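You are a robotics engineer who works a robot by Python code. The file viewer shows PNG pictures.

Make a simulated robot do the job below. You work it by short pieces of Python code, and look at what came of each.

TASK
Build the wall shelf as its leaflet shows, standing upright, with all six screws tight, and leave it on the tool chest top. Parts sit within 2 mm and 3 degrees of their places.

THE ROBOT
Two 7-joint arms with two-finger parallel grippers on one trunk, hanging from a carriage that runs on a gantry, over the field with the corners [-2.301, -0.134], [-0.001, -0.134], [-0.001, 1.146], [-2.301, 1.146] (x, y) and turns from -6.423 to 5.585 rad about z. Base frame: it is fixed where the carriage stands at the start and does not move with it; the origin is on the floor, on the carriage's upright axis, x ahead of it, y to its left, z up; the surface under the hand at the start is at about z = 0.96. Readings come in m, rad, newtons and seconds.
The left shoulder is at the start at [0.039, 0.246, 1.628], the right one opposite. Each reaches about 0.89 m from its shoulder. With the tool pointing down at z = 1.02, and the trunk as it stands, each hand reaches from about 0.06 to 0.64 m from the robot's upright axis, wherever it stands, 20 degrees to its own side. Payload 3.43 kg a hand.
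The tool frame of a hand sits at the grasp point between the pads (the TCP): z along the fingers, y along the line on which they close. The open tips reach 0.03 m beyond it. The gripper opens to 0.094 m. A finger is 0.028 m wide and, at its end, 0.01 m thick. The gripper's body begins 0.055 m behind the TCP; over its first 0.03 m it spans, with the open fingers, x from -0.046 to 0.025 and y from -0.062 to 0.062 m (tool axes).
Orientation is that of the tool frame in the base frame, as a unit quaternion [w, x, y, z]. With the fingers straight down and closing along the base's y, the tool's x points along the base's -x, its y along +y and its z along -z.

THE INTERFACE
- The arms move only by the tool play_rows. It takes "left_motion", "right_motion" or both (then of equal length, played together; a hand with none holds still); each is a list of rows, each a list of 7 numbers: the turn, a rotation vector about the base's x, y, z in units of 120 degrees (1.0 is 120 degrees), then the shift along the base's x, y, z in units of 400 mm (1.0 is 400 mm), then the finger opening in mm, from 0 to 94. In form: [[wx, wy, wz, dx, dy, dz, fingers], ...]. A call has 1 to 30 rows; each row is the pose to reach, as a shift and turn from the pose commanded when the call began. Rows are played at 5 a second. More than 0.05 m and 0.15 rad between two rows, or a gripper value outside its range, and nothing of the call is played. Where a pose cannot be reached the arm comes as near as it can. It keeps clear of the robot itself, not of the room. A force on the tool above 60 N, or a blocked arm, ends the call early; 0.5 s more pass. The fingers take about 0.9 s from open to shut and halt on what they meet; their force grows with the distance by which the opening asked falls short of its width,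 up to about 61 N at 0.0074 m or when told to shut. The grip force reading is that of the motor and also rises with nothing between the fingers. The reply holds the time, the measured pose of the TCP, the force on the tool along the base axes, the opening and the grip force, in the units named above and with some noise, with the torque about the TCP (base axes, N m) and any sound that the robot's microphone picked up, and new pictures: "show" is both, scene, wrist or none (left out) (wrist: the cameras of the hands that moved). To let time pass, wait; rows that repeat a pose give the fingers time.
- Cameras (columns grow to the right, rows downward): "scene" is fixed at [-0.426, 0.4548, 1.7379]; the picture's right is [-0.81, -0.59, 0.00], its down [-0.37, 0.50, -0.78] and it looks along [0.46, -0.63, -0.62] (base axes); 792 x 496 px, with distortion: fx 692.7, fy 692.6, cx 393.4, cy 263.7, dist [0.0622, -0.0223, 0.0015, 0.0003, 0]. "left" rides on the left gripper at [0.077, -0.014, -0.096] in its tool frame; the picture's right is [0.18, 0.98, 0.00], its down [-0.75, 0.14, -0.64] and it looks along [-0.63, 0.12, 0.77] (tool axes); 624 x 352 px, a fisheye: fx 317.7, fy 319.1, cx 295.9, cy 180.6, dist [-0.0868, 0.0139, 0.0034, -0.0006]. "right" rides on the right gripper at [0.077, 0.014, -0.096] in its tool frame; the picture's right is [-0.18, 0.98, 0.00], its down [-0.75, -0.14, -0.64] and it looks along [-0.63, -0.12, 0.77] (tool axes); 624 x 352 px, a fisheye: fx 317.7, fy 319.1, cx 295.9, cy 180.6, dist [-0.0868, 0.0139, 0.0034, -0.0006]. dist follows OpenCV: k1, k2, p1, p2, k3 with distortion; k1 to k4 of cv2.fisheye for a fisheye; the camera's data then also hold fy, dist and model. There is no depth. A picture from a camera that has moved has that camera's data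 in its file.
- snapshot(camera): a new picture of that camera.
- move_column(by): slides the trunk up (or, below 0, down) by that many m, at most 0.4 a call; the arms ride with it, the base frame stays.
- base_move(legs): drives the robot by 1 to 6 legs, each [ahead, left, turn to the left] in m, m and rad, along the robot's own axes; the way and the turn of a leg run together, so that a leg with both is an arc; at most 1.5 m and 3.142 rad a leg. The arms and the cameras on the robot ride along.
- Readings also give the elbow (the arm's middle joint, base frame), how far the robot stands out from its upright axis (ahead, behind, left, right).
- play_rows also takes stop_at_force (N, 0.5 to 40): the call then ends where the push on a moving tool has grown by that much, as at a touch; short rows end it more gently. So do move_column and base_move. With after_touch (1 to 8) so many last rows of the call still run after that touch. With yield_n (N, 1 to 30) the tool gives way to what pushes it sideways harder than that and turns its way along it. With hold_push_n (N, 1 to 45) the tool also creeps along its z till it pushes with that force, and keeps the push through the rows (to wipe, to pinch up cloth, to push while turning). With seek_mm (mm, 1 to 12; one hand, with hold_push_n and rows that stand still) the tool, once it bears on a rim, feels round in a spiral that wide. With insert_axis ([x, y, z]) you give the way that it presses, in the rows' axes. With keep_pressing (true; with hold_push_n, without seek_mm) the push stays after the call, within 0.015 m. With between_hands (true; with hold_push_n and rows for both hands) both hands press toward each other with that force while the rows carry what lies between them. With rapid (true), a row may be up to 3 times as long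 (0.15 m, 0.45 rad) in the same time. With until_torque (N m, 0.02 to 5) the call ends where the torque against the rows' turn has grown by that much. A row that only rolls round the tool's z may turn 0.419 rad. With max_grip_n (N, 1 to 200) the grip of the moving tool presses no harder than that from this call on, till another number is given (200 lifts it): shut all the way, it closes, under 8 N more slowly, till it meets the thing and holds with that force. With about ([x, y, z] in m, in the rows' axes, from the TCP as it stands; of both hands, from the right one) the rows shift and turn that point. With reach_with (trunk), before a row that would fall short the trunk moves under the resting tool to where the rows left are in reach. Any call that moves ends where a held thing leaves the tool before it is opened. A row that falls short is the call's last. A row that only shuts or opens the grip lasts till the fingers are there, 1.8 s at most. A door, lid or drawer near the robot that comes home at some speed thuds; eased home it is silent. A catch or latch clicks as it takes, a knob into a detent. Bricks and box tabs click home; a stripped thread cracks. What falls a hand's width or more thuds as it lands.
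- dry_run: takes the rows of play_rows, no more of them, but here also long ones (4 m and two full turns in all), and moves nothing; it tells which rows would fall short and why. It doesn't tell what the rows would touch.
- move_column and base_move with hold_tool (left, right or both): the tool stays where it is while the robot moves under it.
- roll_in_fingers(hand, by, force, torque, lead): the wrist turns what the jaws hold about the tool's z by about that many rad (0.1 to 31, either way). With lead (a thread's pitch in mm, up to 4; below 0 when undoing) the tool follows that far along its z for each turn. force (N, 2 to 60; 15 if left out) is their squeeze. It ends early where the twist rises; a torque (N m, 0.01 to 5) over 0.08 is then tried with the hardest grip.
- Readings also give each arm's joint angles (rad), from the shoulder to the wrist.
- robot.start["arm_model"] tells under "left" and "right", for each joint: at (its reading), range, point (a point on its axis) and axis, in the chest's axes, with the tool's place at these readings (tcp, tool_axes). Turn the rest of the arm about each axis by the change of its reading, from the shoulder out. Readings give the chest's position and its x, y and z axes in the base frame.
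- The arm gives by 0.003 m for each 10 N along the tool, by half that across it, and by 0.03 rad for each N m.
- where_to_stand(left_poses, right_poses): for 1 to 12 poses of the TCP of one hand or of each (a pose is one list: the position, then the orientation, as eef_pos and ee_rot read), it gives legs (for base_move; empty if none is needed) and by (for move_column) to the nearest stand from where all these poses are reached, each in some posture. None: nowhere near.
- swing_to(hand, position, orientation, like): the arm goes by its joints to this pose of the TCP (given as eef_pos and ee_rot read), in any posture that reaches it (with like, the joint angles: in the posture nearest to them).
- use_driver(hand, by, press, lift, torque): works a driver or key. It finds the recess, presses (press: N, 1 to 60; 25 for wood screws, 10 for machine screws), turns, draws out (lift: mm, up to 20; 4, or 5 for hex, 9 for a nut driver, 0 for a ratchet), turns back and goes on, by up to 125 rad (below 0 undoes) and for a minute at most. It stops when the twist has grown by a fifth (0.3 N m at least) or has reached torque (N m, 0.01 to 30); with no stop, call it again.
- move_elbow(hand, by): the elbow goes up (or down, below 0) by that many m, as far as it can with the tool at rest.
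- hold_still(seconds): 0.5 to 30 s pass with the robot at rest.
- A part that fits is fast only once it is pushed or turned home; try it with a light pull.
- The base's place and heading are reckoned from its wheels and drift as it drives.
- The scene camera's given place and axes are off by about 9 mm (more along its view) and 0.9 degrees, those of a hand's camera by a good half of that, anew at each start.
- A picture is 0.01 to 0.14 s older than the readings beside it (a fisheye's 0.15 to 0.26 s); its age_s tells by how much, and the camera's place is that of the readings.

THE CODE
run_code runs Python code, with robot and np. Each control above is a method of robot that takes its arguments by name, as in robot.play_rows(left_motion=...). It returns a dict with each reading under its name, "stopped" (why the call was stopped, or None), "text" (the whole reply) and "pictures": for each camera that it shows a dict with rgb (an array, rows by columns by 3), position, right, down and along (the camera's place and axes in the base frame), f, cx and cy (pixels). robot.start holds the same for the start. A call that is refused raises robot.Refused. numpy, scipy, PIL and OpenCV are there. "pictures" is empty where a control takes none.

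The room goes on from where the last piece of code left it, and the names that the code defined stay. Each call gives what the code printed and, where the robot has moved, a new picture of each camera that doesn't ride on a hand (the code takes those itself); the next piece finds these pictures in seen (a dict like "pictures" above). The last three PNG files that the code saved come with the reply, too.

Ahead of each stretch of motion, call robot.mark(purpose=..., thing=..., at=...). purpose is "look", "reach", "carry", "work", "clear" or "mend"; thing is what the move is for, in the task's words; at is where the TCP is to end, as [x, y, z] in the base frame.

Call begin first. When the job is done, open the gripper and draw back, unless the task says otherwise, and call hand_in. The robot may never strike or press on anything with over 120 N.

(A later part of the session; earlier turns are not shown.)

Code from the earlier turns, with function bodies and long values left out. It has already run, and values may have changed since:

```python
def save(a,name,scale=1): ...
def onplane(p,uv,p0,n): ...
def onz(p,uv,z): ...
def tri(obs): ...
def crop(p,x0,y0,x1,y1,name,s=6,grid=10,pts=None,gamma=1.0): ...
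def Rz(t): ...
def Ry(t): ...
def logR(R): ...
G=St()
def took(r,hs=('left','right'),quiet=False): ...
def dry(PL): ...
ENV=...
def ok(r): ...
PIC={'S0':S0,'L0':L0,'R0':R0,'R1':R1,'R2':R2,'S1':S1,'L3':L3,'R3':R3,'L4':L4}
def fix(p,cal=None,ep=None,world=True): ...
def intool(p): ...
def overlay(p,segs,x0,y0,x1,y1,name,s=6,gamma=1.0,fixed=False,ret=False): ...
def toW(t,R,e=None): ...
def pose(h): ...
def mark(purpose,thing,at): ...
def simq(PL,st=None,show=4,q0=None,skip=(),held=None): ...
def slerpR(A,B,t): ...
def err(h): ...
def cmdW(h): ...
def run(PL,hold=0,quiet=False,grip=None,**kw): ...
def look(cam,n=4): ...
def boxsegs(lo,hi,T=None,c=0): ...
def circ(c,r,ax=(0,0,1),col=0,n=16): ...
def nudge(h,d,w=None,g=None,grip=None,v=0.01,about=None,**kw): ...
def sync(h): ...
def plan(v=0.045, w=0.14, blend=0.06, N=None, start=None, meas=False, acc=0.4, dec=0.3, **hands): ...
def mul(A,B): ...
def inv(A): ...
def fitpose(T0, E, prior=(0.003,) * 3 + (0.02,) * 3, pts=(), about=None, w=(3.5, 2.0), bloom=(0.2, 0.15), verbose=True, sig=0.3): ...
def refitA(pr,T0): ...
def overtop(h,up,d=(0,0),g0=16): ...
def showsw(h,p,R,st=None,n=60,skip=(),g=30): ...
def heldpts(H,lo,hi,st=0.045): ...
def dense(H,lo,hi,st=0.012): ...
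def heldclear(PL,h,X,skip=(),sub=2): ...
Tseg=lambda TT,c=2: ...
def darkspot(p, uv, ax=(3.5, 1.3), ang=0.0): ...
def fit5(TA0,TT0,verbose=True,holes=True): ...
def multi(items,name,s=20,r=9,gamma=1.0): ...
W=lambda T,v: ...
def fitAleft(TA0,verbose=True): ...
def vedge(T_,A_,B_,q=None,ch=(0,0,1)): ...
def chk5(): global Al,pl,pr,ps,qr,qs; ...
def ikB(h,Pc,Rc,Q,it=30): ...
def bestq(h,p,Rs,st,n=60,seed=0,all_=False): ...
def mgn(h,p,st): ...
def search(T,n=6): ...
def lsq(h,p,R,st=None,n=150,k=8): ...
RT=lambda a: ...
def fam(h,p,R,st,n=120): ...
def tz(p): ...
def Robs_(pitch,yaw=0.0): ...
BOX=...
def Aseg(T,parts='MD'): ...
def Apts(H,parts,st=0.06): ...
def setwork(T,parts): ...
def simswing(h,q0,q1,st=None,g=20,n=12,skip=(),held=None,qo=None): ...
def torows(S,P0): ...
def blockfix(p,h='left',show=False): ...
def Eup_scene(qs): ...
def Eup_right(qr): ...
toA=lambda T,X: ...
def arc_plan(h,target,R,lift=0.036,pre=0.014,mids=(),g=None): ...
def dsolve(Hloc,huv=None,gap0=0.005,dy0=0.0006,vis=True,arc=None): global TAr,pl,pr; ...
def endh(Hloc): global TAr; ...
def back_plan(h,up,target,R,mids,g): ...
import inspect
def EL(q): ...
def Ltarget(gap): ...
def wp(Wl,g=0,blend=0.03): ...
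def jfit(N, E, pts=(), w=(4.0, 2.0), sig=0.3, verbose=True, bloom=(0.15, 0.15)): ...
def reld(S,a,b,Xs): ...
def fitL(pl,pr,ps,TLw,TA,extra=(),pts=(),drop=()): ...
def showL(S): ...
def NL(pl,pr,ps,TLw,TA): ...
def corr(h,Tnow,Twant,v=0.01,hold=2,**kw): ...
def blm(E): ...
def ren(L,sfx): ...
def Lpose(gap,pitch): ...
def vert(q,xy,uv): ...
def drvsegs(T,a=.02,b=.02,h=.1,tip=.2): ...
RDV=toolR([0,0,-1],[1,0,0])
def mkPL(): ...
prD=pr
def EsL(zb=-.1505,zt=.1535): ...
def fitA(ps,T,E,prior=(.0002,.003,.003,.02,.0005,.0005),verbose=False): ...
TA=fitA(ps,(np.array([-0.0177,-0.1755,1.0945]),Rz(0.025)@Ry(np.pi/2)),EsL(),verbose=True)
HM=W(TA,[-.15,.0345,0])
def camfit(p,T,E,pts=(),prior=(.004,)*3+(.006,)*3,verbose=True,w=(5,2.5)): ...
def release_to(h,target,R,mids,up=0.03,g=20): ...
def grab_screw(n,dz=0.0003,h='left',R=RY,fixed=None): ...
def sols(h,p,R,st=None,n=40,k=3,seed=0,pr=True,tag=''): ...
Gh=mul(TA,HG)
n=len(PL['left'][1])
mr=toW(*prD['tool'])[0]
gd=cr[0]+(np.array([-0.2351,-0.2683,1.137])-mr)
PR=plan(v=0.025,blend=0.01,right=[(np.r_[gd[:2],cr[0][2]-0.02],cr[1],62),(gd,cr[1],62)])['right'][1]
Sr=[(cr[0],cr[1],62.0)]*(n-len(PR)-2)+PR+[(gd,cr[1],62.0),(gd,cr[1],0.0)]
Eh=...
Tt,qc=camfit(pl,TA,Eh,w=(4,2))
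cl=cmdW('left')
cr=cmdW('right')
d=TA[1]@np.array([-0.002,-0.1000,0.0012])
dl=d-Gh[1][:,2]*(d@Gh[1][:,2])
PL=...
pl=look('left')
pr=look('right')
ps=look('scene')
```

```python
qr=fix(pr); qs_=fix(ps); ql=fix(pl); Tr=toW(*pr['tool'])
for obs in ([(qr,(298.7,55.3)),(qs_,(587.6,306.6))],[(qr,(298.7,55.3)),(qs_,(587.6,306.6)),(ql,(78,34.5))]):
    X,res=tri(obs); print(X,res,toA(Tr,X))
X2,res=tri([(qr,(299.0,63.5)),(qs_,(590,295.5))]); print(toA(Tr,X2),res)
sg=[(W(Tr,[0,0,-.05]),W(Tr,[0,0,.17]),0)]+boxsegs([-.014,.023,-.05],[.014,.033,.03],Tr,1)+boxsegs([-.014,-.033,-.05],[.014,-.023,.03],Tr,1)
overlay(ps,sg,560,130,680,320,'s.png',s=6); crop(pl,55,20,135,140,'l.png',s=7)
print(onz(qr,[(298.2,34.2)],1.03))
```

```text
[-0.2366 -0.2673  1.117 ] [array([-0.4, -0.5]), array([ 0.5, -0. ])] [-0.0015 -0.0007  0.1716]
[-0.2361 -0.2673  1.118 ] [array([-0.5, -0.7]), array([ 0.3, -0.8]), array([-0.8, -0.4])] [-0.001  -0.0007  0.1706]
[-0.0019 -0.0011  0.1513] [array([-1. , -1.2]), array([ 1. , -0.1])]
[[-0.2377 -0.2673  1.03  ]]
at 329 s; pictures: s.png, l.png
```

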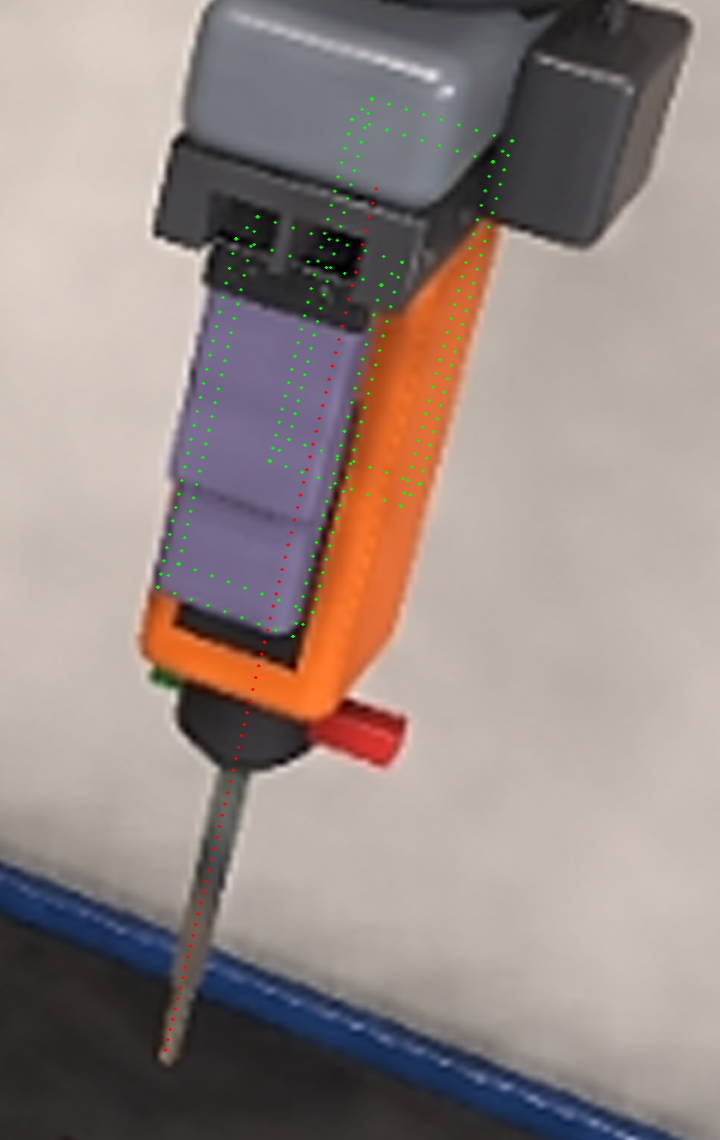

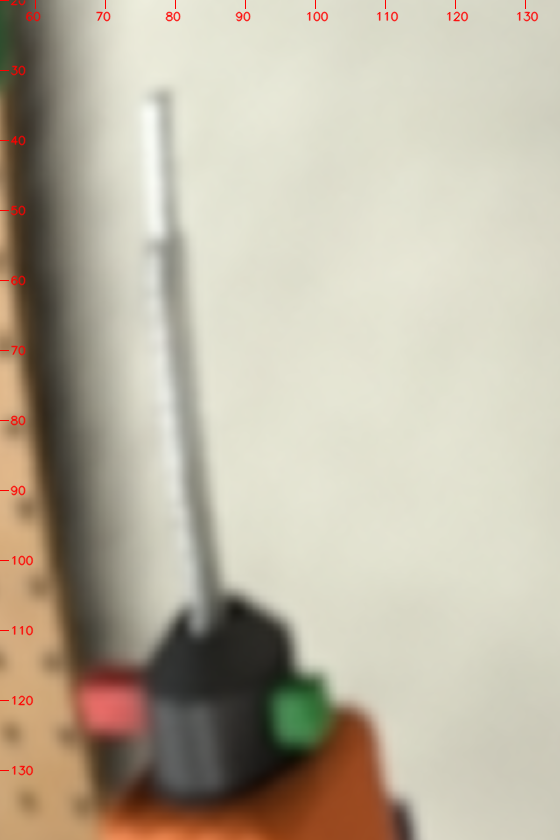

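```python
TIP=np.array([-0.001,-0.0007,0.171]); G.held['right']=np.array([TIP,TIP-[0,0,.03],TIP-[0,0,.06],[0.02,0.02,.06],[-0.02,0.02,.06],[0.02,-0.02,.06],[-0.02,-0.02,.06],[-.04,0,.07]])
drv_box=ENV.pop('driver')
RS=Rz(np.radians(30))@RDV
cr=cmdW('right'); e=err('right')[:3]/1000
hM=HM+[0,0,0.0336]; tg=hM+[0,0,0.010]-RS@TIP-e
PL=plan(right=[(np.array([-0.225,-0.255,1.43]),RDV,0,0.06),(np.array([-0.07,-0.165,1.495]),slerpR(RDV,RS,0.8),0,0.06),(tg+[0,0,0.012],RS,0,0.01),(tg,RS,0)])
qs=simq(PL,show=2); r=dry(PL)
```

```text
right
  1 [-0.233 -0.264  1.326] e0.000 mg0.30 [ 1.86  0.63 -2.14  1.62 -1.16  0.21 -2.13] el[-0.42 -0.07  1.7 ] w_L 0.098 oth0.28 cg0.180 | held w_L 0.079
  3 [-0.221 -0.254  1.407] e0.000 mg0.18 [ 2.01  0.64 -2.08  1.7  -1.29  0.31 -2.1 ] el[-0.42 -0.05  1.74] w_L 0.148 oth0.31 cg0.178 | held w_L 0.089
  5 [-0.164 -0.219  1.456] e0.000 mg0.12 [ 2.09  0.57 -1.99  1.81 -1.34  0.38 -2.07] el[-0.4  -0.05  1.77] w_L 0.182 oth0.32 cg0.176 | held w_L 0.055
  7 [-0.094 -0.179  1.483] e0.000 mg0.12 [ 2.12  0.45 -1.9   1.89 -1.34  0.44 -2.04] el[-0.36 -0.06  1.79] s_M 0.185 oth0.32 cg0.175 | held w_L 0.066
  9 [-0.033 -0.147  1.474] e0.000 mg0.16 [ 2.1   0.31 -1.84  1.91 -1.3   0.44 -2.  ] el[-0.31 -0.07  1.79] s_M 0.166 oth0.30 cg0.176 | held s_M 0.026
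  11 [-0.02  -0.14   1.455] e0.000 mg0.19 [ 2.06  0.27 -1.85  1.91 -1.28  0.4  -1.99] el[-0.3  -0.08  1.78] s_M 0.146 oth0.28 cg0.177 | held s_M 0.005
12 rows; dry: every row is in reach
at 329 s; pictures: scene
```

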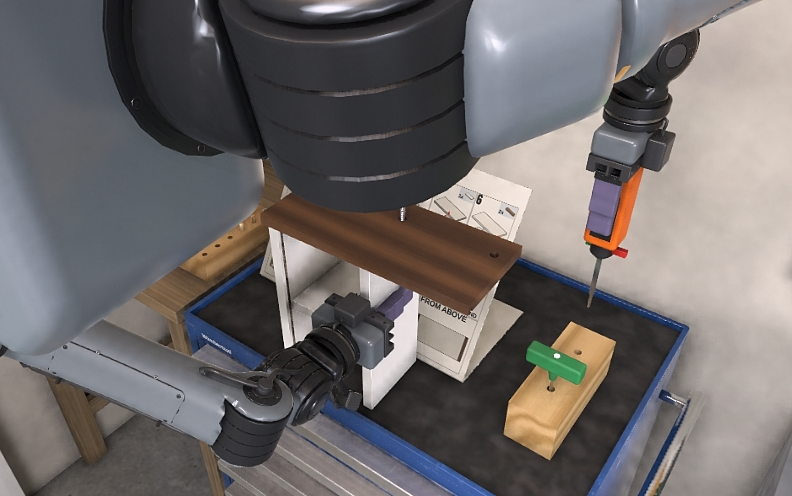

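```python
mark('carry','electric driver',tg)
ok(run(PL,hold=2))
pl=look('left'); pr=look('right'); ps=look('scene')
TA=fitA(ps,TA,[e for i,e in enumerate(EsL()) if i in(0,1,2,6,7,8,9)],verbose=True); HT=W(TA,[-.15,.0345,.134]); HM=W(TA,[-.15,.0345,0]); print(HM,HT)
sg=circ(HM,.005,col=1)+circ(HT,.005,col=1)+circ(HM+[0,0,.0336],.005,col=3)+circ(HT+[0,0,.0336],.005,col=3)+boxsegs(*BOX['L'],TA,2)
overlay(pr,sg,120,0,480,200,'r.png',s=3); crop(pr,278,20,322,75,'r2.png',s=16,grid=5,gamma=.7)
```

```text
t 331.6 stopped: None
  > left_mean force: [0.26, 0.33, 0.87]
  > right_mean force: [-0.19, -0.24, -3.25]
  > right joints allow a turn about the tool's z of: [4.887, -1.222]
  > stops so far: 1
  right p [-0.0182, -0.1399, 1.4572] F [0.8, 0.3, -2.8] T [0.02, 0.02, -0.03] open 0.0459 gf 60.8 q [2.152, 0.243, -1.939, 1.923, -1.175, 0.456, -1.95] el [-0.2907, -0.0708, 1.8033]
  pose right [-0.018  -0.1389  1.4576] err [ 1.6  1.2  2.7  0.9  3.9 -6.1]
s [-0.  0.  0. -0. -0. -0.]
A [ 0.26 -0.11  1.55  1.88 -0.08 -0.12]
bloom -0.04 [(14, 0.16, 0.08), (10, 0.09, 0.2), (13, -0.32, 0.06), (14, -0.09, 0.25), (14, -0.06, 0.12), (12, -0.28, 0.41), (13, 0.13, 0.37)]
[-0.018  -0.1403  1.2432] [ 0.116  -0.1372  1.2433]
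at 332 s; pictures: scene, r.png, r2.png
```

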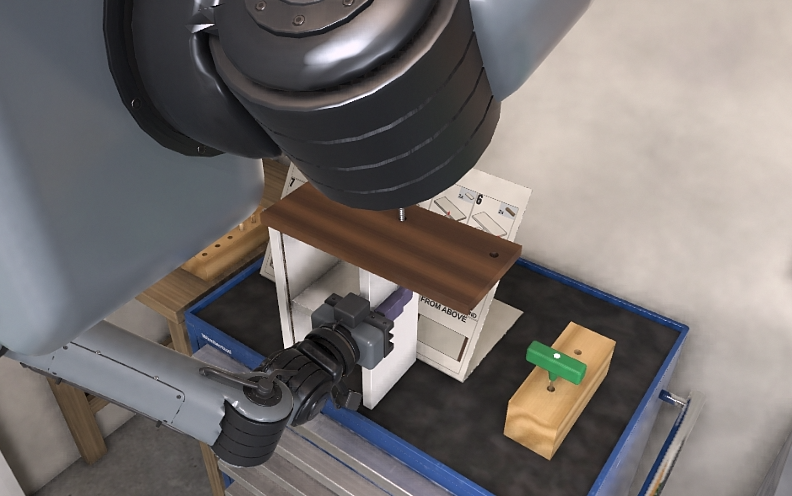

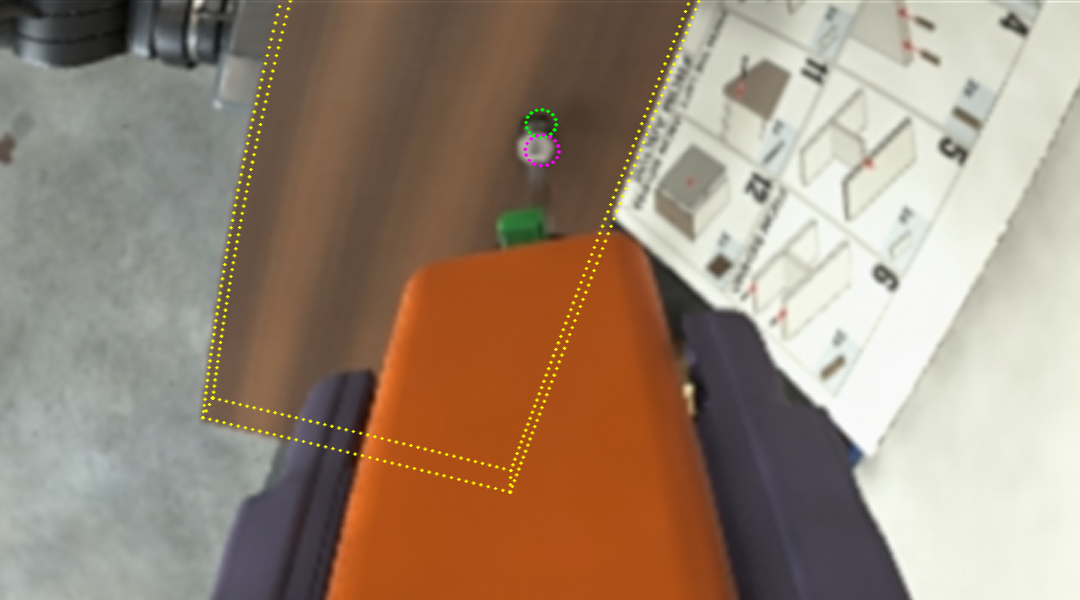

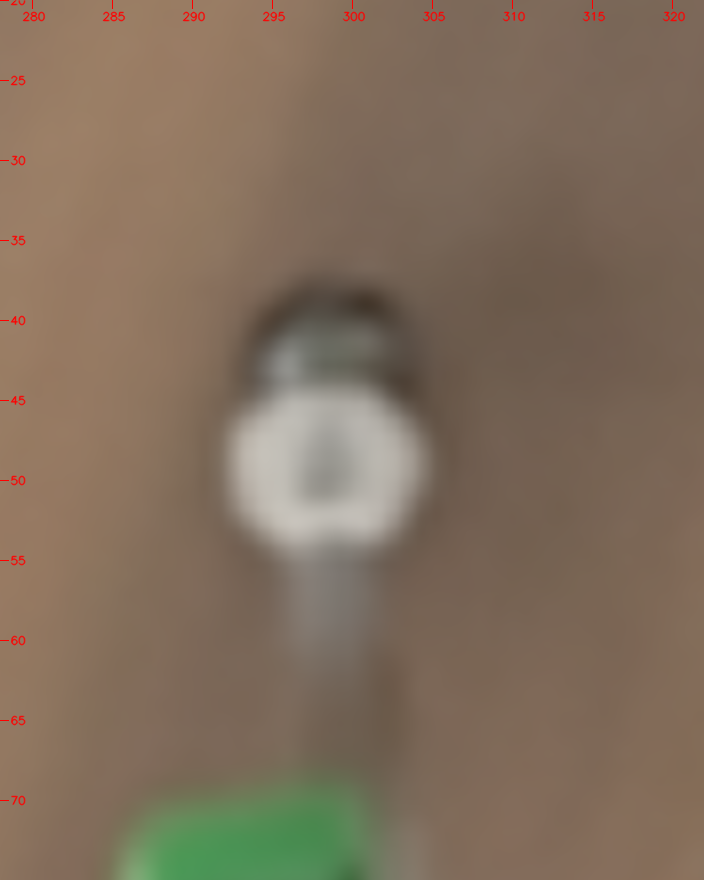

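```python
qt=intool(pr); zh=pose('right')[0][2]-(HM[2]+0.0336)
print(zh,onplane(qt,[(298.5,49.3)],[0,0,zh],[0,0,1]),onplane(qt,[(298.7,55.5)],[0,0,.171],[0,0,1]),onplane(qt,[(298.6,42.5)],[0,0,zh+.0336],[0,0,1]))
print(logR(pose('right')[1]@RS.T))
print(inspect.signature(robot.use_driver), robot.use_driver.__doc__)
```

```text
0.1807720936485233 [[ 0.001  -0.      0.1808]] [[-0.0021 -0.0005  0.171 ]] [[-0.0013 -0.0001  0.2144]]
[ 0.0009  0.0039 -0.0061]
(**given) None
at 332 s; pictures: none, as the robot has not moved
```

```python
R_=pose('right')[1]
ok(nudge('right',R_@np.array([0.0020,0.0005,0.004]),hold=1,quiet=True))
pr=look('right'); crop(pr,278,20,322,75,'r2.png',s=12,grid=5,gamma=.7)
print(pose('right')[0])
def screw(h='right',by=125,press=25,lift=5,**kw):
    r=took(robot.use_driver(hand=h,by=by,press=press,lift=lift,**kw)); sync(h); print(r['text'][:900]); return r
mark('work','screw',pose('right')[0]-[0,0,0.043])
r=screw()
pl=look('left'); pr=look('right'); ps=look('scene')
crop(pr,278,20,322,75,'r.png',s=12,grid=5,gamma=.7); crop(ps,340,170,470,260,'s.png',s=8)
```

```text
[-0.0156 -0.1399  1.453 ]
t 383.5 stopped: the twist has grown
  > heard: click
  > stops so far: 1
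  > turned: 0.0
  left p [-0.0193, -0.109, 1.1352] F [-1.1, -0.2, 0.2] T [-0.13, -0.07, 0.03] open 0.0193 gf 60.9 q [-0.136, -0.072, -1.047, 1.189, 1.093, 0.33, 0.262] el [0.189, 0.2706, 1.2919]
  right p [-0.0195, -0.1411, 1.4125] F [1.1, 0.9, -4.1] T [0.2, -0.28, -0.01] open 0.0458 gf 60.6 q [2.058, 0.25, -1.972, 1.929, -1.136, 0.358, -2.016] el [-0.2908, -0.0841, 1.7756]
time_s: 383.5
left_eef_pos: [-0.0193, -0.109, 1.1352]
left_ee_rot: [0.507, 0.493, 0.506, -0.494]
left_force: [-1.1, -0.2, 0.2]
left_ft_torque: [-0.13, -0.07, 0.03]
left_opening: 0.0193
left_grasp_force: 60.9
left_joint angles: [-0.136, -0.072, -1.047, 1.189, 1.093, 0.33, 0.262]
left_elbow: [0.189, 0.2706, 1.2919]
right_eef_pos: [-0.0195, -0.1411, 1.4125]
right_ee_rot: [-0.003, 0.957, 0.288, 0.008]
right_force: [1.1, 0.9, -4.1]
right_ft_torque: [0.2, -0.28, -0.01]
right_opening: 0.0458
right_grasp_force: 60.6
right_joint angles: [2.058, 0.25, -1.972, 1.929, -1.136, 0.358, -2.016]
right_elbow: [-0.2908, -0.0841, 1.7756]
trunk travel left (down, up): [-0.78, 0.001]
robot x, y, heading: [-0.0074, 0.274, -1.523]
stands out: [0.468, 0.094, 0.311, 0.37]
chest position: [-0.0075, 0.2728, 1.629]
chest axes: [[0.0486, -0.9988, -0.0002], [0.9988, 0.0486, -0.0001], [0.0001, -0.0002, 1.0]]
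heard: cli
at 384 s; pictures: scene, r2.png, r.png, s.png
```

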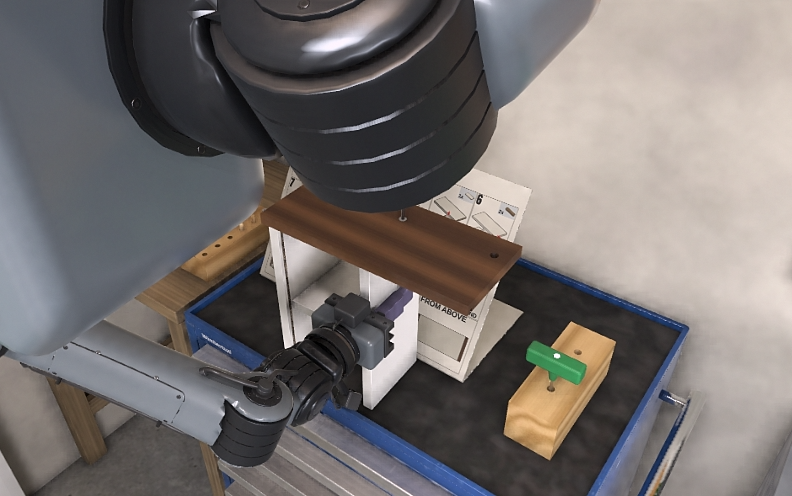

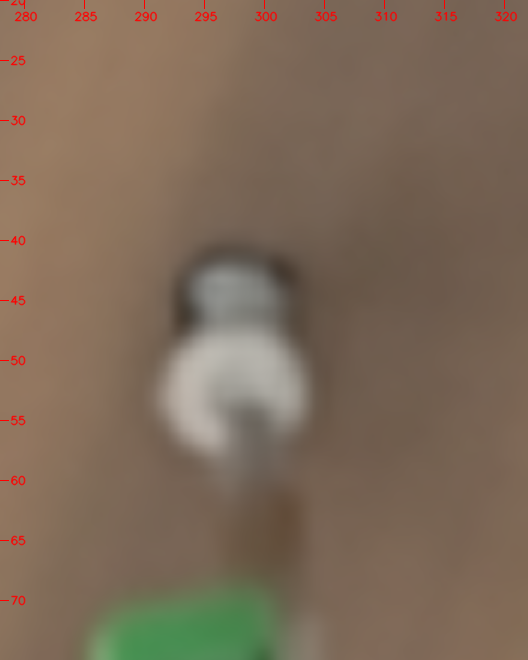

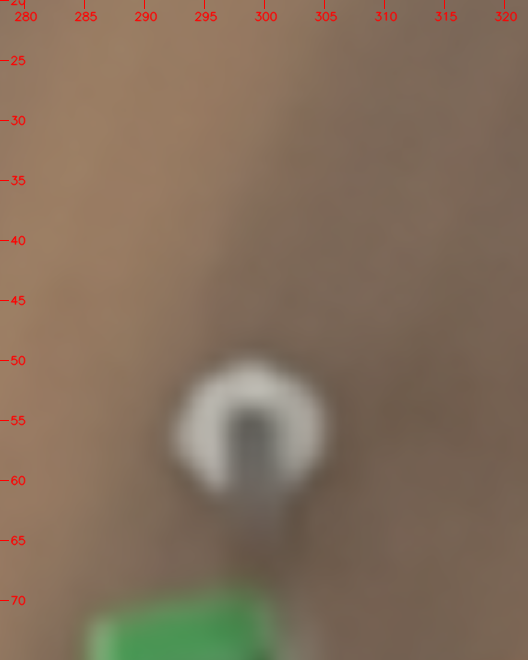

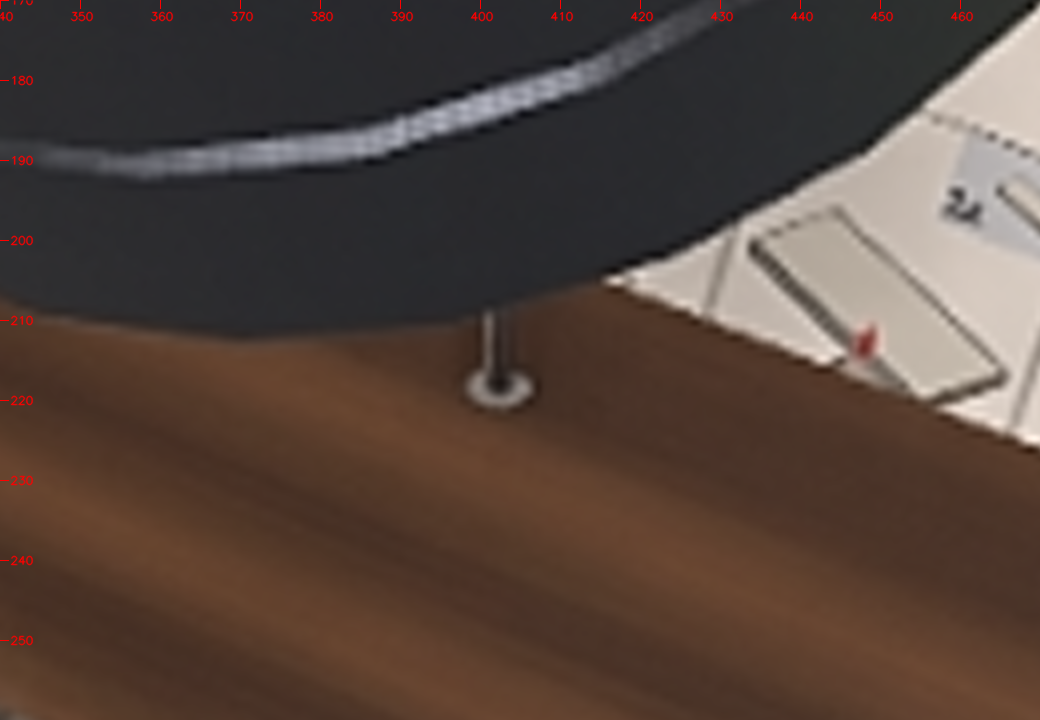

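```python
print(r['text'][880:])
ENV.pop('s_M')
TA=fitA(ps,TA,[e for i,e in enumerate(EsL()) if i in(0,1,2,6,7,8,9)],verbose=True); HT=W(TA,[-.15,.0345,.134]); HM=W(TA,[-.15,.0345,0]); print(HM,HT)
cr=cmdW('right'); print(logR(cr[1]@RS.T))
tg=HT+[0,0,0.0336+0.008]-RS@np.array([-0.002,-0.0005,.171])
PL=plan(right=[(cr[0]+[0,0,0.012],cr[1],0,0.002,0.015),(cr[0]+[0.005,0,0.05],RS,0,0.03),(tg+[-0.02,0,0.018],RS,0,0.02),(tg,RS,0)])
qs=simq(PL,show=2); r=dry(PL)
mark('carry','electric driver',tg); ok(run(PL,hold=2))
pr=look('right'); ps=look('scene')
sg=circ(HM,.005,col=1)+circ(HT,.005,col=1)+circ(HT+[0,0,.0336],.005,col=3)+boxsegs(*BOX['L'],TA,2)
overlay(pr,sg,120,0,480,200,'r.png',s=3); crop(pr,278,20,322,75,'r2.png',s=16,grid=5,gamma=.7)
```

```text
02, 1.0]]
heard: click
stops so far: 1
turned: 0.0
stopped: the twist has grown
s [ 0.  0.  0. -0. -0.  0.]
A [ 0.17 -0.35 -0.36  4.53 -0.08 -0.09]
bloom -0.02 [(14, 0.13, 0.09), (10, 0.12, 0.32), (13, -0.26, 0.08), (13, -0.09, 0.14), (14, -0.11, 0.12), (13, -0.22, 0.41), (13, 0.11, 0.31)]
[-0.0185 -0.1403  1.2431] [ 0.1155 -0.1378  1.2431]
[ 0.0103 -0.0141  0.0565]
right
  1 [-0.018 -0.14   1.439] e0.000 mg0.30 [ 2.1   0.25 -1.94  1.92 -1.17  0.41 -2.  ] el[-0.29 -0.07  1.79] w_L 0.164 oth0.26 cg0.177 | held w_L 0.023
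  3 [ 0.036 -0.139  1.468] e0.000 mg0.26 [ 2.13  0.1  -1.88  1.79 -1.2   0.49 -1.93] el[-0.24 -0.07  1.8 ] s_T 0.168 oth0.29 cg0.176 | held w_L 0.051
  5 [ 0.099 -0.137  1.47 ] e0.000 mg0.26 [ 2.12 -0.08 -1.87  1.6  -1.21  0.54 -1.93] el[-0.18 -0.06  1.8 ] s_T 0.161 oth0.29 cg0.175 | held s_T 0.023
  7 [ 0.117 -0.137  1.456] e0.000 mg0.27 [ 2.1  -0.14 -1.88  1.55 -1.19  0.53 -1.92] el[-0.16 -0.07  1.79] s_T 0.147 oth0.29 cg0.175 | held s_T 0.006
8 rows; dry: every row is in reach
t 386.0 stopped: None
  > left_mean force: [0.74, 0.96, 0.55]
  > right_mean force: [0.18, -0.05, -3.05]
  > right joints allow a turn about the tool's z of: [4.887, -1.396]
  > stops so far: 1
  right p [0.119, -0.1377, 1.4545] F [-0.2, -0.8, -3.7] T [0.01, -0.01, 0.02] open 0.0458 gf 60.9 q [2.094, -0.141, -1.88, 1.534, -1.211, 0.534, -1.943] el [-0.1583, -0.0642, 1.7885]
  pose right [ 0.1179 -0.138   1.4551] err [ 0.4 -0.8 -0.6  2.  10.2 10.4]
at 387 s; pictures: scene, r.png, r2.png
```

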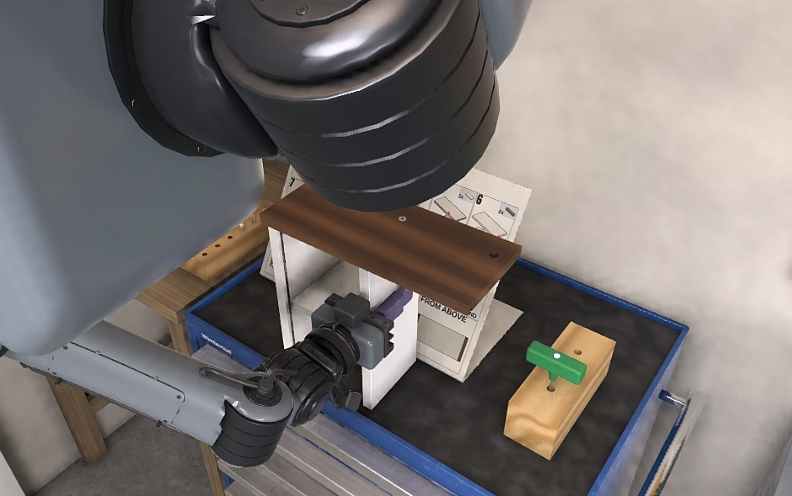

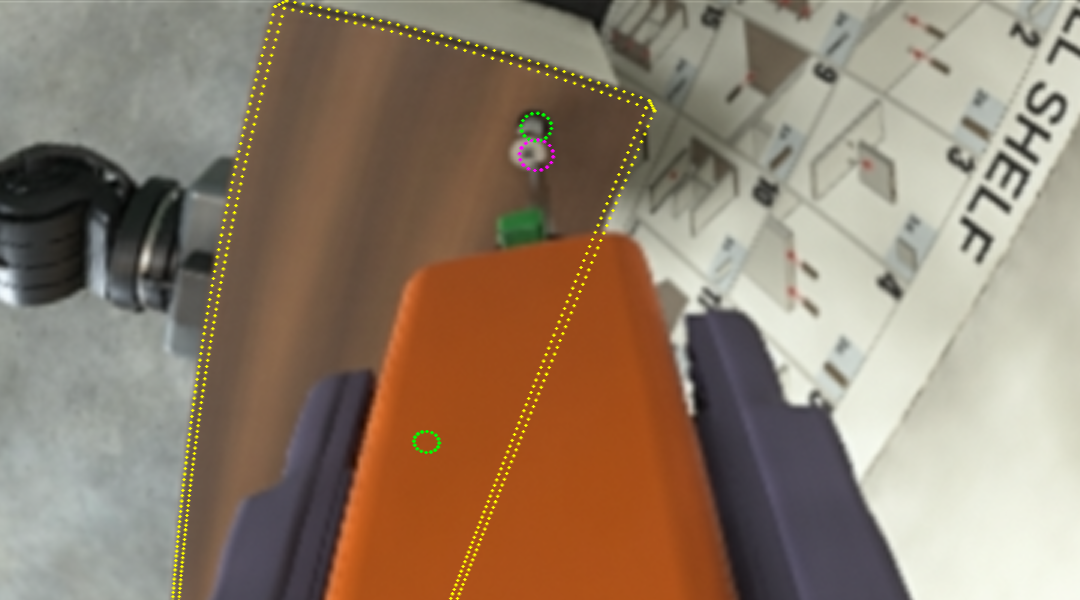

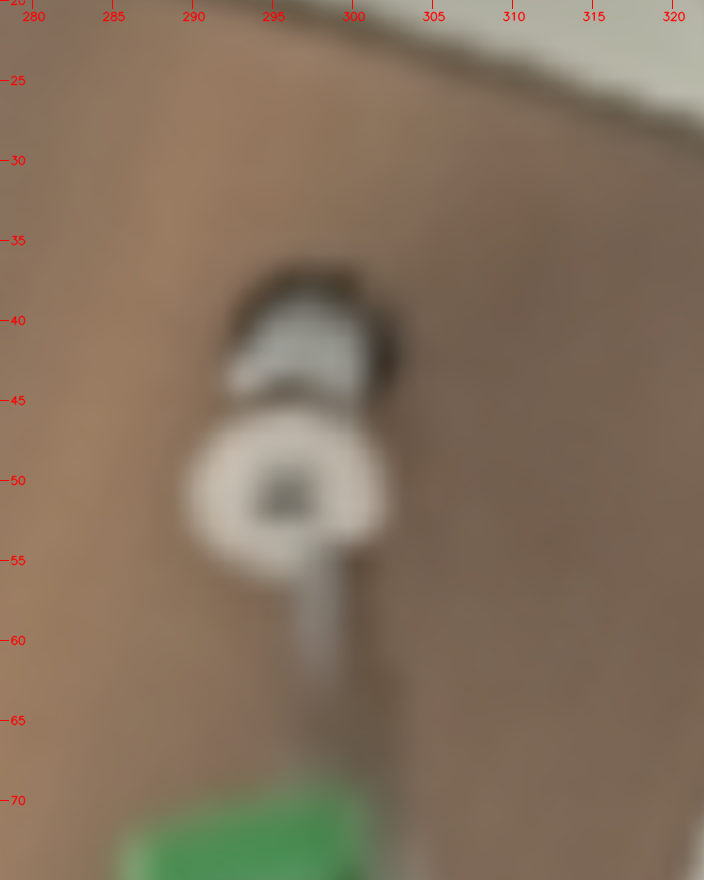

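```python
qt=intool(pr); TIPxy=onplane(qt,[(299,55.7)],[0,0,.169],[0,0,1])[0]; print(TIPxy)
def aim(uv,zhead,gap=0.005,Rw=None):
    p_,R_=pose('right'); zh=p_[2]-zhead; X=onplane(intool(pr),[uv],[0,0,zh],[0,0,1])[0]; tip=np.r_[TIPxy[:2],.171]
    d=R_@(X-tip)+[0,0,gap]; w=logR((RS if Rw is None else Rw)@R_.T); w[2]=0; print('head',X,'move',d*1000,'turn',w*1000)
    return ok(nudge('right',d,w=w,about=tip,hold=2,quiet=True))
aim((295.9,50.8),HT[2]+0.0336)
pr=look('right'); crop(pr,278,20,322,75,'r2.png',s=12,grid=5,gamma=.7); print(pose('right')[0])
```

```text
[-0.0017 -0.0002  0.169 ]
head [ 0.0006 -0.0024  0.1784] move [ 0.7835  3.1597 -2.414 ] turn [ -2.0196 -10.1824   0.    ]
[ 0.116  -0.1343  1.4526]
at 388 s; pictures: scene, r2.png
```

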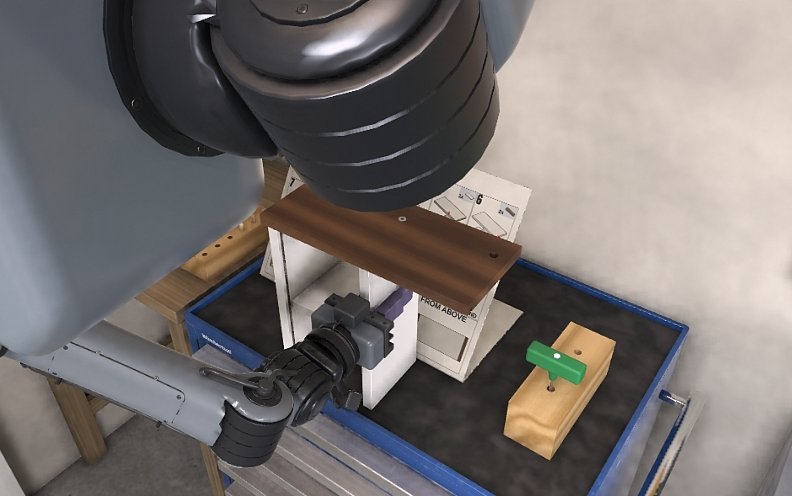

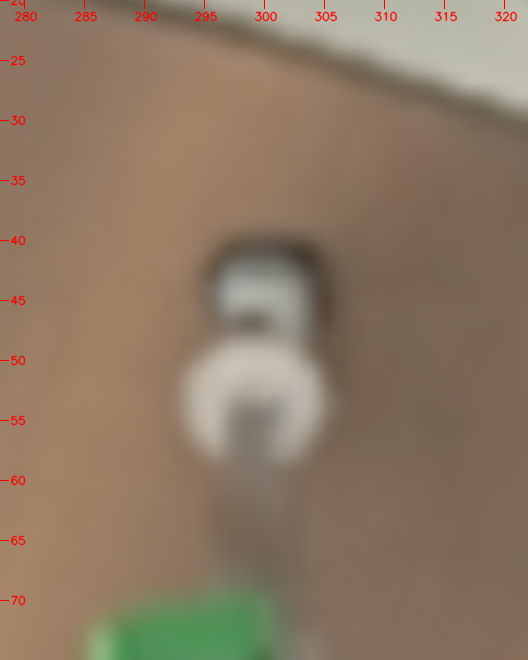

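```python
def screw(h='right',by=125,press=25,lift=5,**kw):
    r=took(robot.use_driver(hand=h,by=by,press=press,lift=lift,**kw)); sync(h); print(r['text'][r['text'].find('chest axes'):][100:]); return r
mark('work','screw',pose('right')[0]-[0,0,0.041])
r=screw()
pl=look('left'); pr=look('right'); ps=look('scene')
crop(pr,278,20,322,75,'r.png',s=12,grid=5,gamma=.7); save(pl['rgb'],'l.png',1.5)
```

```text
t 411.2 stopped: the twist has grown
  > heard: click
  > stops so far: 1
  > turned: 0.0
  left p [-0.0192, -0.1089, 1.1352] F [-0.5, 1.4, -0.3] T [-0.2, -0.04, 0.03] open 0.0193 gf 60.8 q [-0.136, -0.075, -1.045, 1.185, 1.096, 0.333, 0.265] el [0.1866, 0.2682, 1.2944]
  right p [0.1149, -0.1348, 1.4142] F [-0.1, 0.9, -3.3] T [0.06, -0.02, 0.01] open 0.0458 gf 60.8 q [2.021, -0.12, -1.911, 1.593, -1.147, 0.428, -1.957] el [-0.1649, -0.0759, 1.7646]
lick
stops so far: 1
turned: 0.0
stopped: the twist has grown
at 411 s; pictures: scene, r.png, l.png
```

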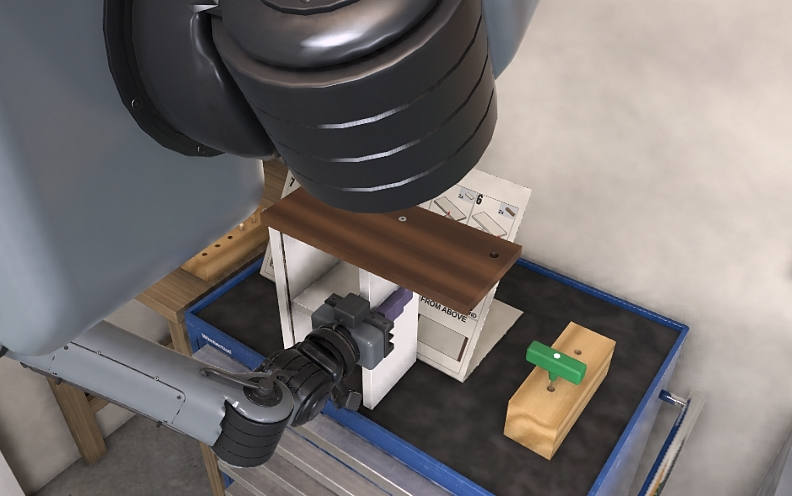

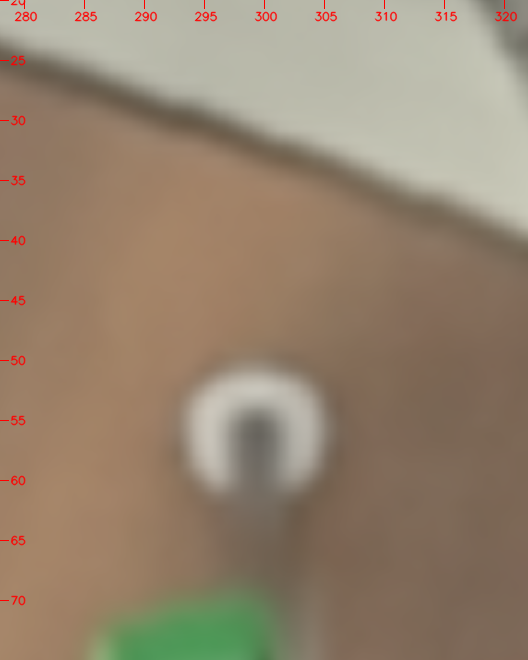

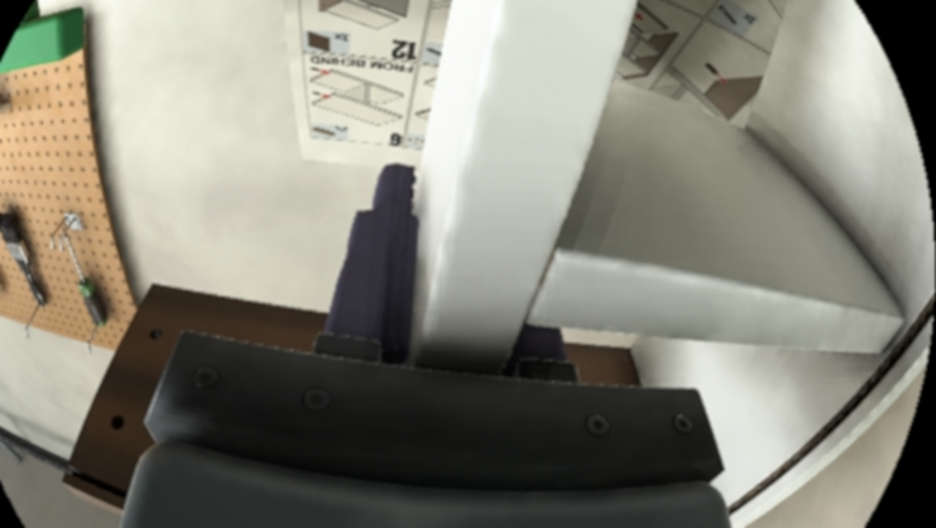

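```python
ENV.pop('s_T'); BOX['L']=([-.150,0,-.1505],[-.135,.130,.153])
TA=fitA(ps,TA,[e for i,e in enumerate(EsL()) if i in(0,1,2,6,7,8,9)]); Tl=toW(*pl['tool']); HA=mul(inv(Tl),TA); qt=intool(pl)
def Ehand(q): return [(q,[.0075,.117,.02],[.0075,.117,.11]),(q,[-.0075,.117,.02],[-.0075,.117,.11]),(q,[-.135,0,-.145],[-.135,0,-.08]),(q,[-.135,.02,-.1505],[-.135,.11,-.1505]),(q,[.025,.117,.0075],[.012,.117,.0075],{'n':5}),(q,[.0075,.02,.1265],[.0075,.1,.1265]),(q,[-.12,0,.1265],[-.03,0,.1265])]
HA1=fitpose(HA,Ehand(qt),prior=(.002,.002,.001,.006,.006,.006),about=(-.04,.08,0),w=(4,2)); print(inv(HA)[0],inv(HA1)[0])
overlay(qt,Aseg(HA1,'MDTL'),0,0,624,352,'l.png',s=2,fixed=True)
sg=[([-0.12,-0.177,.96],[.32,-0.177,.96],0),([-.33,-0.036,.97],[.33,-0.036,.97],1),([-.33,-0.036,.96],[.33,-0.036,.96],2)]
overlay(PIC['S0'],sg,170,230,520,440,'s.png',s=4)
```

```text
fit d(mm,mrad) [-1.73 -0.02 -0.13  1.19  0.    1.32] sd [0.21 0.92 0.25 3.62 1.76 3.39] bloom 0.26 [(3, 0.26, 0.44), (14, -0.16, 0.46), (14, 0.02, 0.07), (14, 0.02, 0.19), None, (13, -0.15, 0.25), None]
[-0.0426  0.0663 -0.001 ] [-0.0409  0.0661 -0.0009]
at 411 s; pictures: l.png, s.png
```

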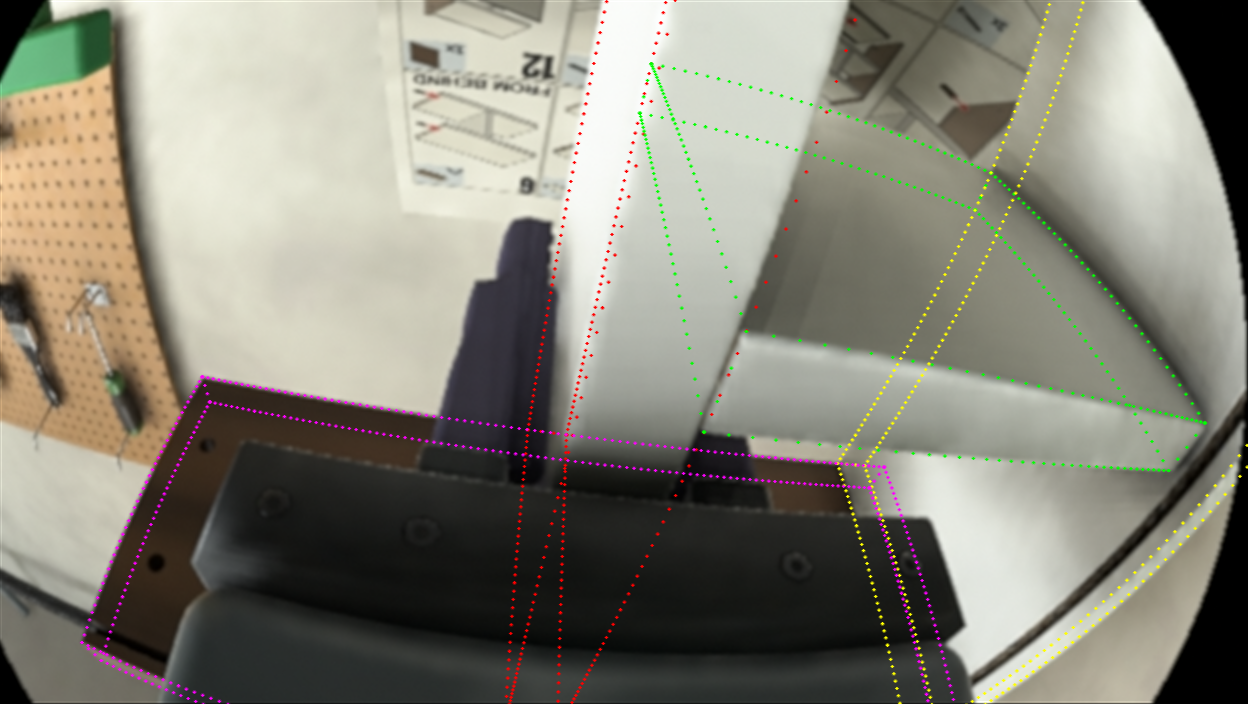

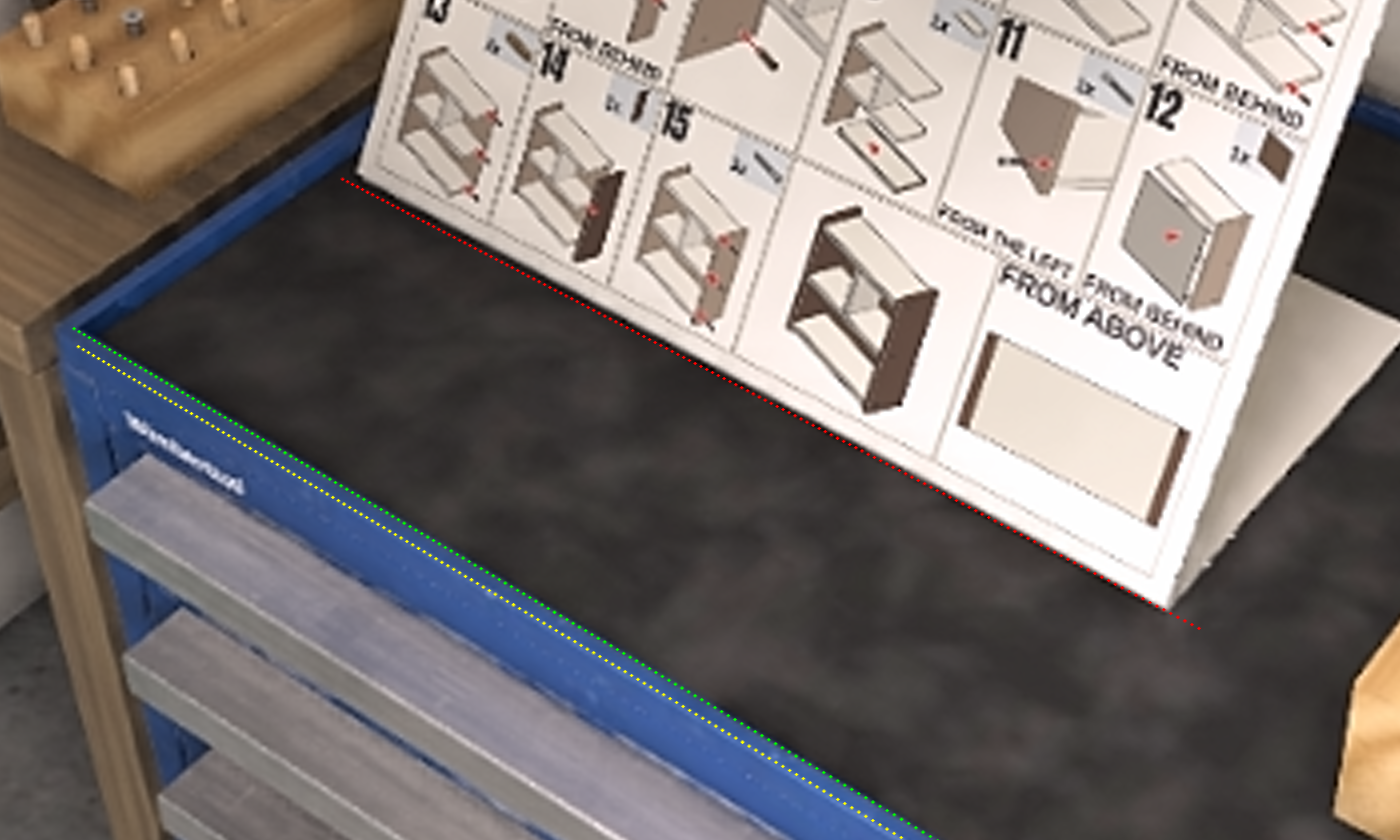

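```python
HA=HA1; HGt=inv(HA)
cr=cmdW('right'); park=np.array([-0.27,-0.24,1.40])
PR=plan(right=[(cr[0]+[0,0,0.012],cr[1],0,0.002,0.015),(cr[0]+[-0.02,0,0.04],RS,0,0.03),(np.array([-0.17,-0.2,1.455]),slerpR(RS,RDV,.5),0,0.06),(park,RDV,0)])
qs=simq(PR,show=4)
def flipplan(h,HA,Tend,hover=0.018,sgn=-1,zmid=1.18,lift=0.025,e=np.zeros(3),v=0.035,w=0.125):
    # turn about world y by 180 deg from the present pose to the work pose Tend
    p0,R0=cmdW(h); pe,Re=mul(Tend,inv(HA)); pe=pe-e; Rres=Re@(Ry(sgn*np.pi)@R0).T; Wl=[(p0+[0,0,lift*0.6],R0,0,0.008,0.02)]
    z0,z1=p0[2]+lift,pe[2]+hover
    for a in np.linspace(0,1,13)[1:]:
        th=a*np.pi; R=slerpR(np.eye(3),Rres,a)@Ry(sgn*th)@R0; X=Xd0@R.T
        p=p0+(pe-p0)*(3*a*a-2*a**3); need=0.96+0.022-X[:,2].min()
        p[2]=max(need,z0+(z1-z0)*a) if a<1 else z1
        Wl.append((p,R,0,0.03))
    zs=np.array([w_[0][2] for w_ in Wl]); 
    from scipy.spatial import ConvexHull
    for it in range(60): zs[1:-1]=np.maximum(zs[1:-1],(zs[:-2]+zs[2:])/2)
    for w_,z in zip(Wl,zs): w_[0][2]=z
    return plan(v=v,w=w,**{h:Wl})
TA2=(np.array([0.08,-0.1715,1.1095]),Ry(-np.pi/2))
Xd0=np.vstack([heldpts(HA,*BOX[k],0.02) for k in 'MTL']); G.held['left']=Apts(HA,'MTL')
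for k in list(ENV):
    if k.startswith('w_'): ENV.pop(k)
e=err('left')[:3]/1000; print(e)
PF=flipplan('left',HA,TA2,e=e)
qs2=simq(PF,show=3,q0={'right':qs['right']}); heldclear(PF,'left',Xd0); r=dry(PF)
```

```text
right
  3 [ 0.027 -0.151  1.455] e0.000 mg0.25 [ 2.09  0.12 -1.89  1.77 -1.22  0.46 -1.91] el[-0.25 -0.08  1.79] w_L 0.179 oth0.28 cg0.177 | held w_L 0.038
  7 [-0.142 -0.194  1.453] e0.000 mg0.21 [ 2.14  0.53 -2.04  1.91 -1.26  0.4  -2.05] el[-0.39 -0.05  1.78] w_L 0.177 oth0.30 cg0.176 | held w_L 0.039
  11 [-0.264 -0.237  1.403] e0.000 mg0.23 [ 2.09  0.74 -2.2   1.78 -1.24  0.31 -2.14] el[-0.45 -0.03  1.75] w_L 0.156 oth0.32 cg0.177 | held w_L 0.110
  12 [-0.27 -0.24  1.4 ] e0.000 mg0.23 [ 2.09  0.75 -2.2   1.77 -1.24  0.31 -2.14] el[-0.45 -0.03  1.74] w_L 0.157 oth0.32 cg0.177 | held w_L 0.116
[-0.0007  0.0012 -0.002 ]
left
  2 [-0.017 -0.11   1.156] e0.000 mg0.32 [-0.12 -0.03 -1.11  1.28  1.14  0.25  0.02] el[0.2  0.27 1.29] rimF 0.076 oth0.31 cg0.191 | held leaf 0.011
  5 [-0.009 -0.11   1.158] e0.000 mg0.26 [-0.08  0.01 -1.18  1.28  1.2   0.2  -0.31] el[0.22 0.26 1.29] rimF 0.085 oth0.32 cg0.190 | held leaf 0.024
  8 [ 0.004 -0.109  1.161] e0.000 mg0.21 [-0.04  0.07 -1.25  1.31  1.26  0.15 -0.65] el[0.23 0.25 1.29] rimF 0.105 oth0.34 cg0.188 | held key 0.026
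  11 [ 0.02  -0.109  1.163] e0.000 mg0.17 [-0.01  0.13 -1.31  1.35  1.3   0.1  -0.99] el[0.26 0.24 1.29] leaf 0.123 oth0.34 cg0.185 | held leaf 0.035
  14 [ 0.038 -0.108  1.165] e0.000 mg0.13 [ 0.03  0.19 -1.37  1.39  1.33  0.04 -1.34] el[0.28 0.23 1.29] leaf 0.125 oth0.35 cg0.181 | held leaf 0.018
  17 [ 0.055 -0.107  1.167] e0.000 mg0.10 [ 0.06  0.26 -1.42  1.44  1.37 -0.   -1.69] el[0.3  0.22 1.29] rimF 0.119 oth0.35 cg0.176 | held leaf 0.009
  20 [ 0.069 -0.107  1.161] e0.000 mg0.08 [ 0.09  0.29 -1.46  1.44  1.39 -0.04 -2.02] el[0.31 0.21 1.3 ] rimF 0.115 oth0.37 cg0.176 | held leaf 0.010
  23 [ 0.078 -0.107  1.132] e0.000 mg0.06 [ 0.11  0.28 -1.5   1.31  1.4  -0.04 -2.28] el[0.31 0.21 1.3 ] rimF 0.099 oth0.38 cg0.178 | held leaf 0.011
  26 [ 0.081 -0.107  1.092] e0.000 mg0.06 [ 0.11  0.2  -1.51  1.08  1.4  -0.03 -2.43] el[0.28 0.21 1.29] rimF 0.067 oth0.38 cg0.179 | held leaf 0.011
  27 [ 0.082 -0.107  1.089] e0.000 mg0.06 [ 0.11  0.19 -1.51  1.06  1.4  -0.03 -2.44] el[0.28 0.21 1.29] rimF 0.063 oth0.38 cg0.179 | held leaf 0.011
0:leaf 3 1:leaf 7 2:leaf 9 3:leaf 12 4:leaf 16 5:leaf 21 6:leaf 28 7:key 29 8:key 24 9:key 32 10:leaf 47 11:leaf 35 12:leaf 29 13:leaf 23 14:leaf 18 15:leaf 14 16:leaf 11 17:leaf 9 18:leaf 9 19:leaf 9 20:leaf 10 21:leaf 10 22:leaf 10 23:leaf 11 24:leaf 11 25:leaf 11 26:leaf 11 27:leaf 11
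28 rows; dry: every row is in reach
at 411 s; pictures: scene
```

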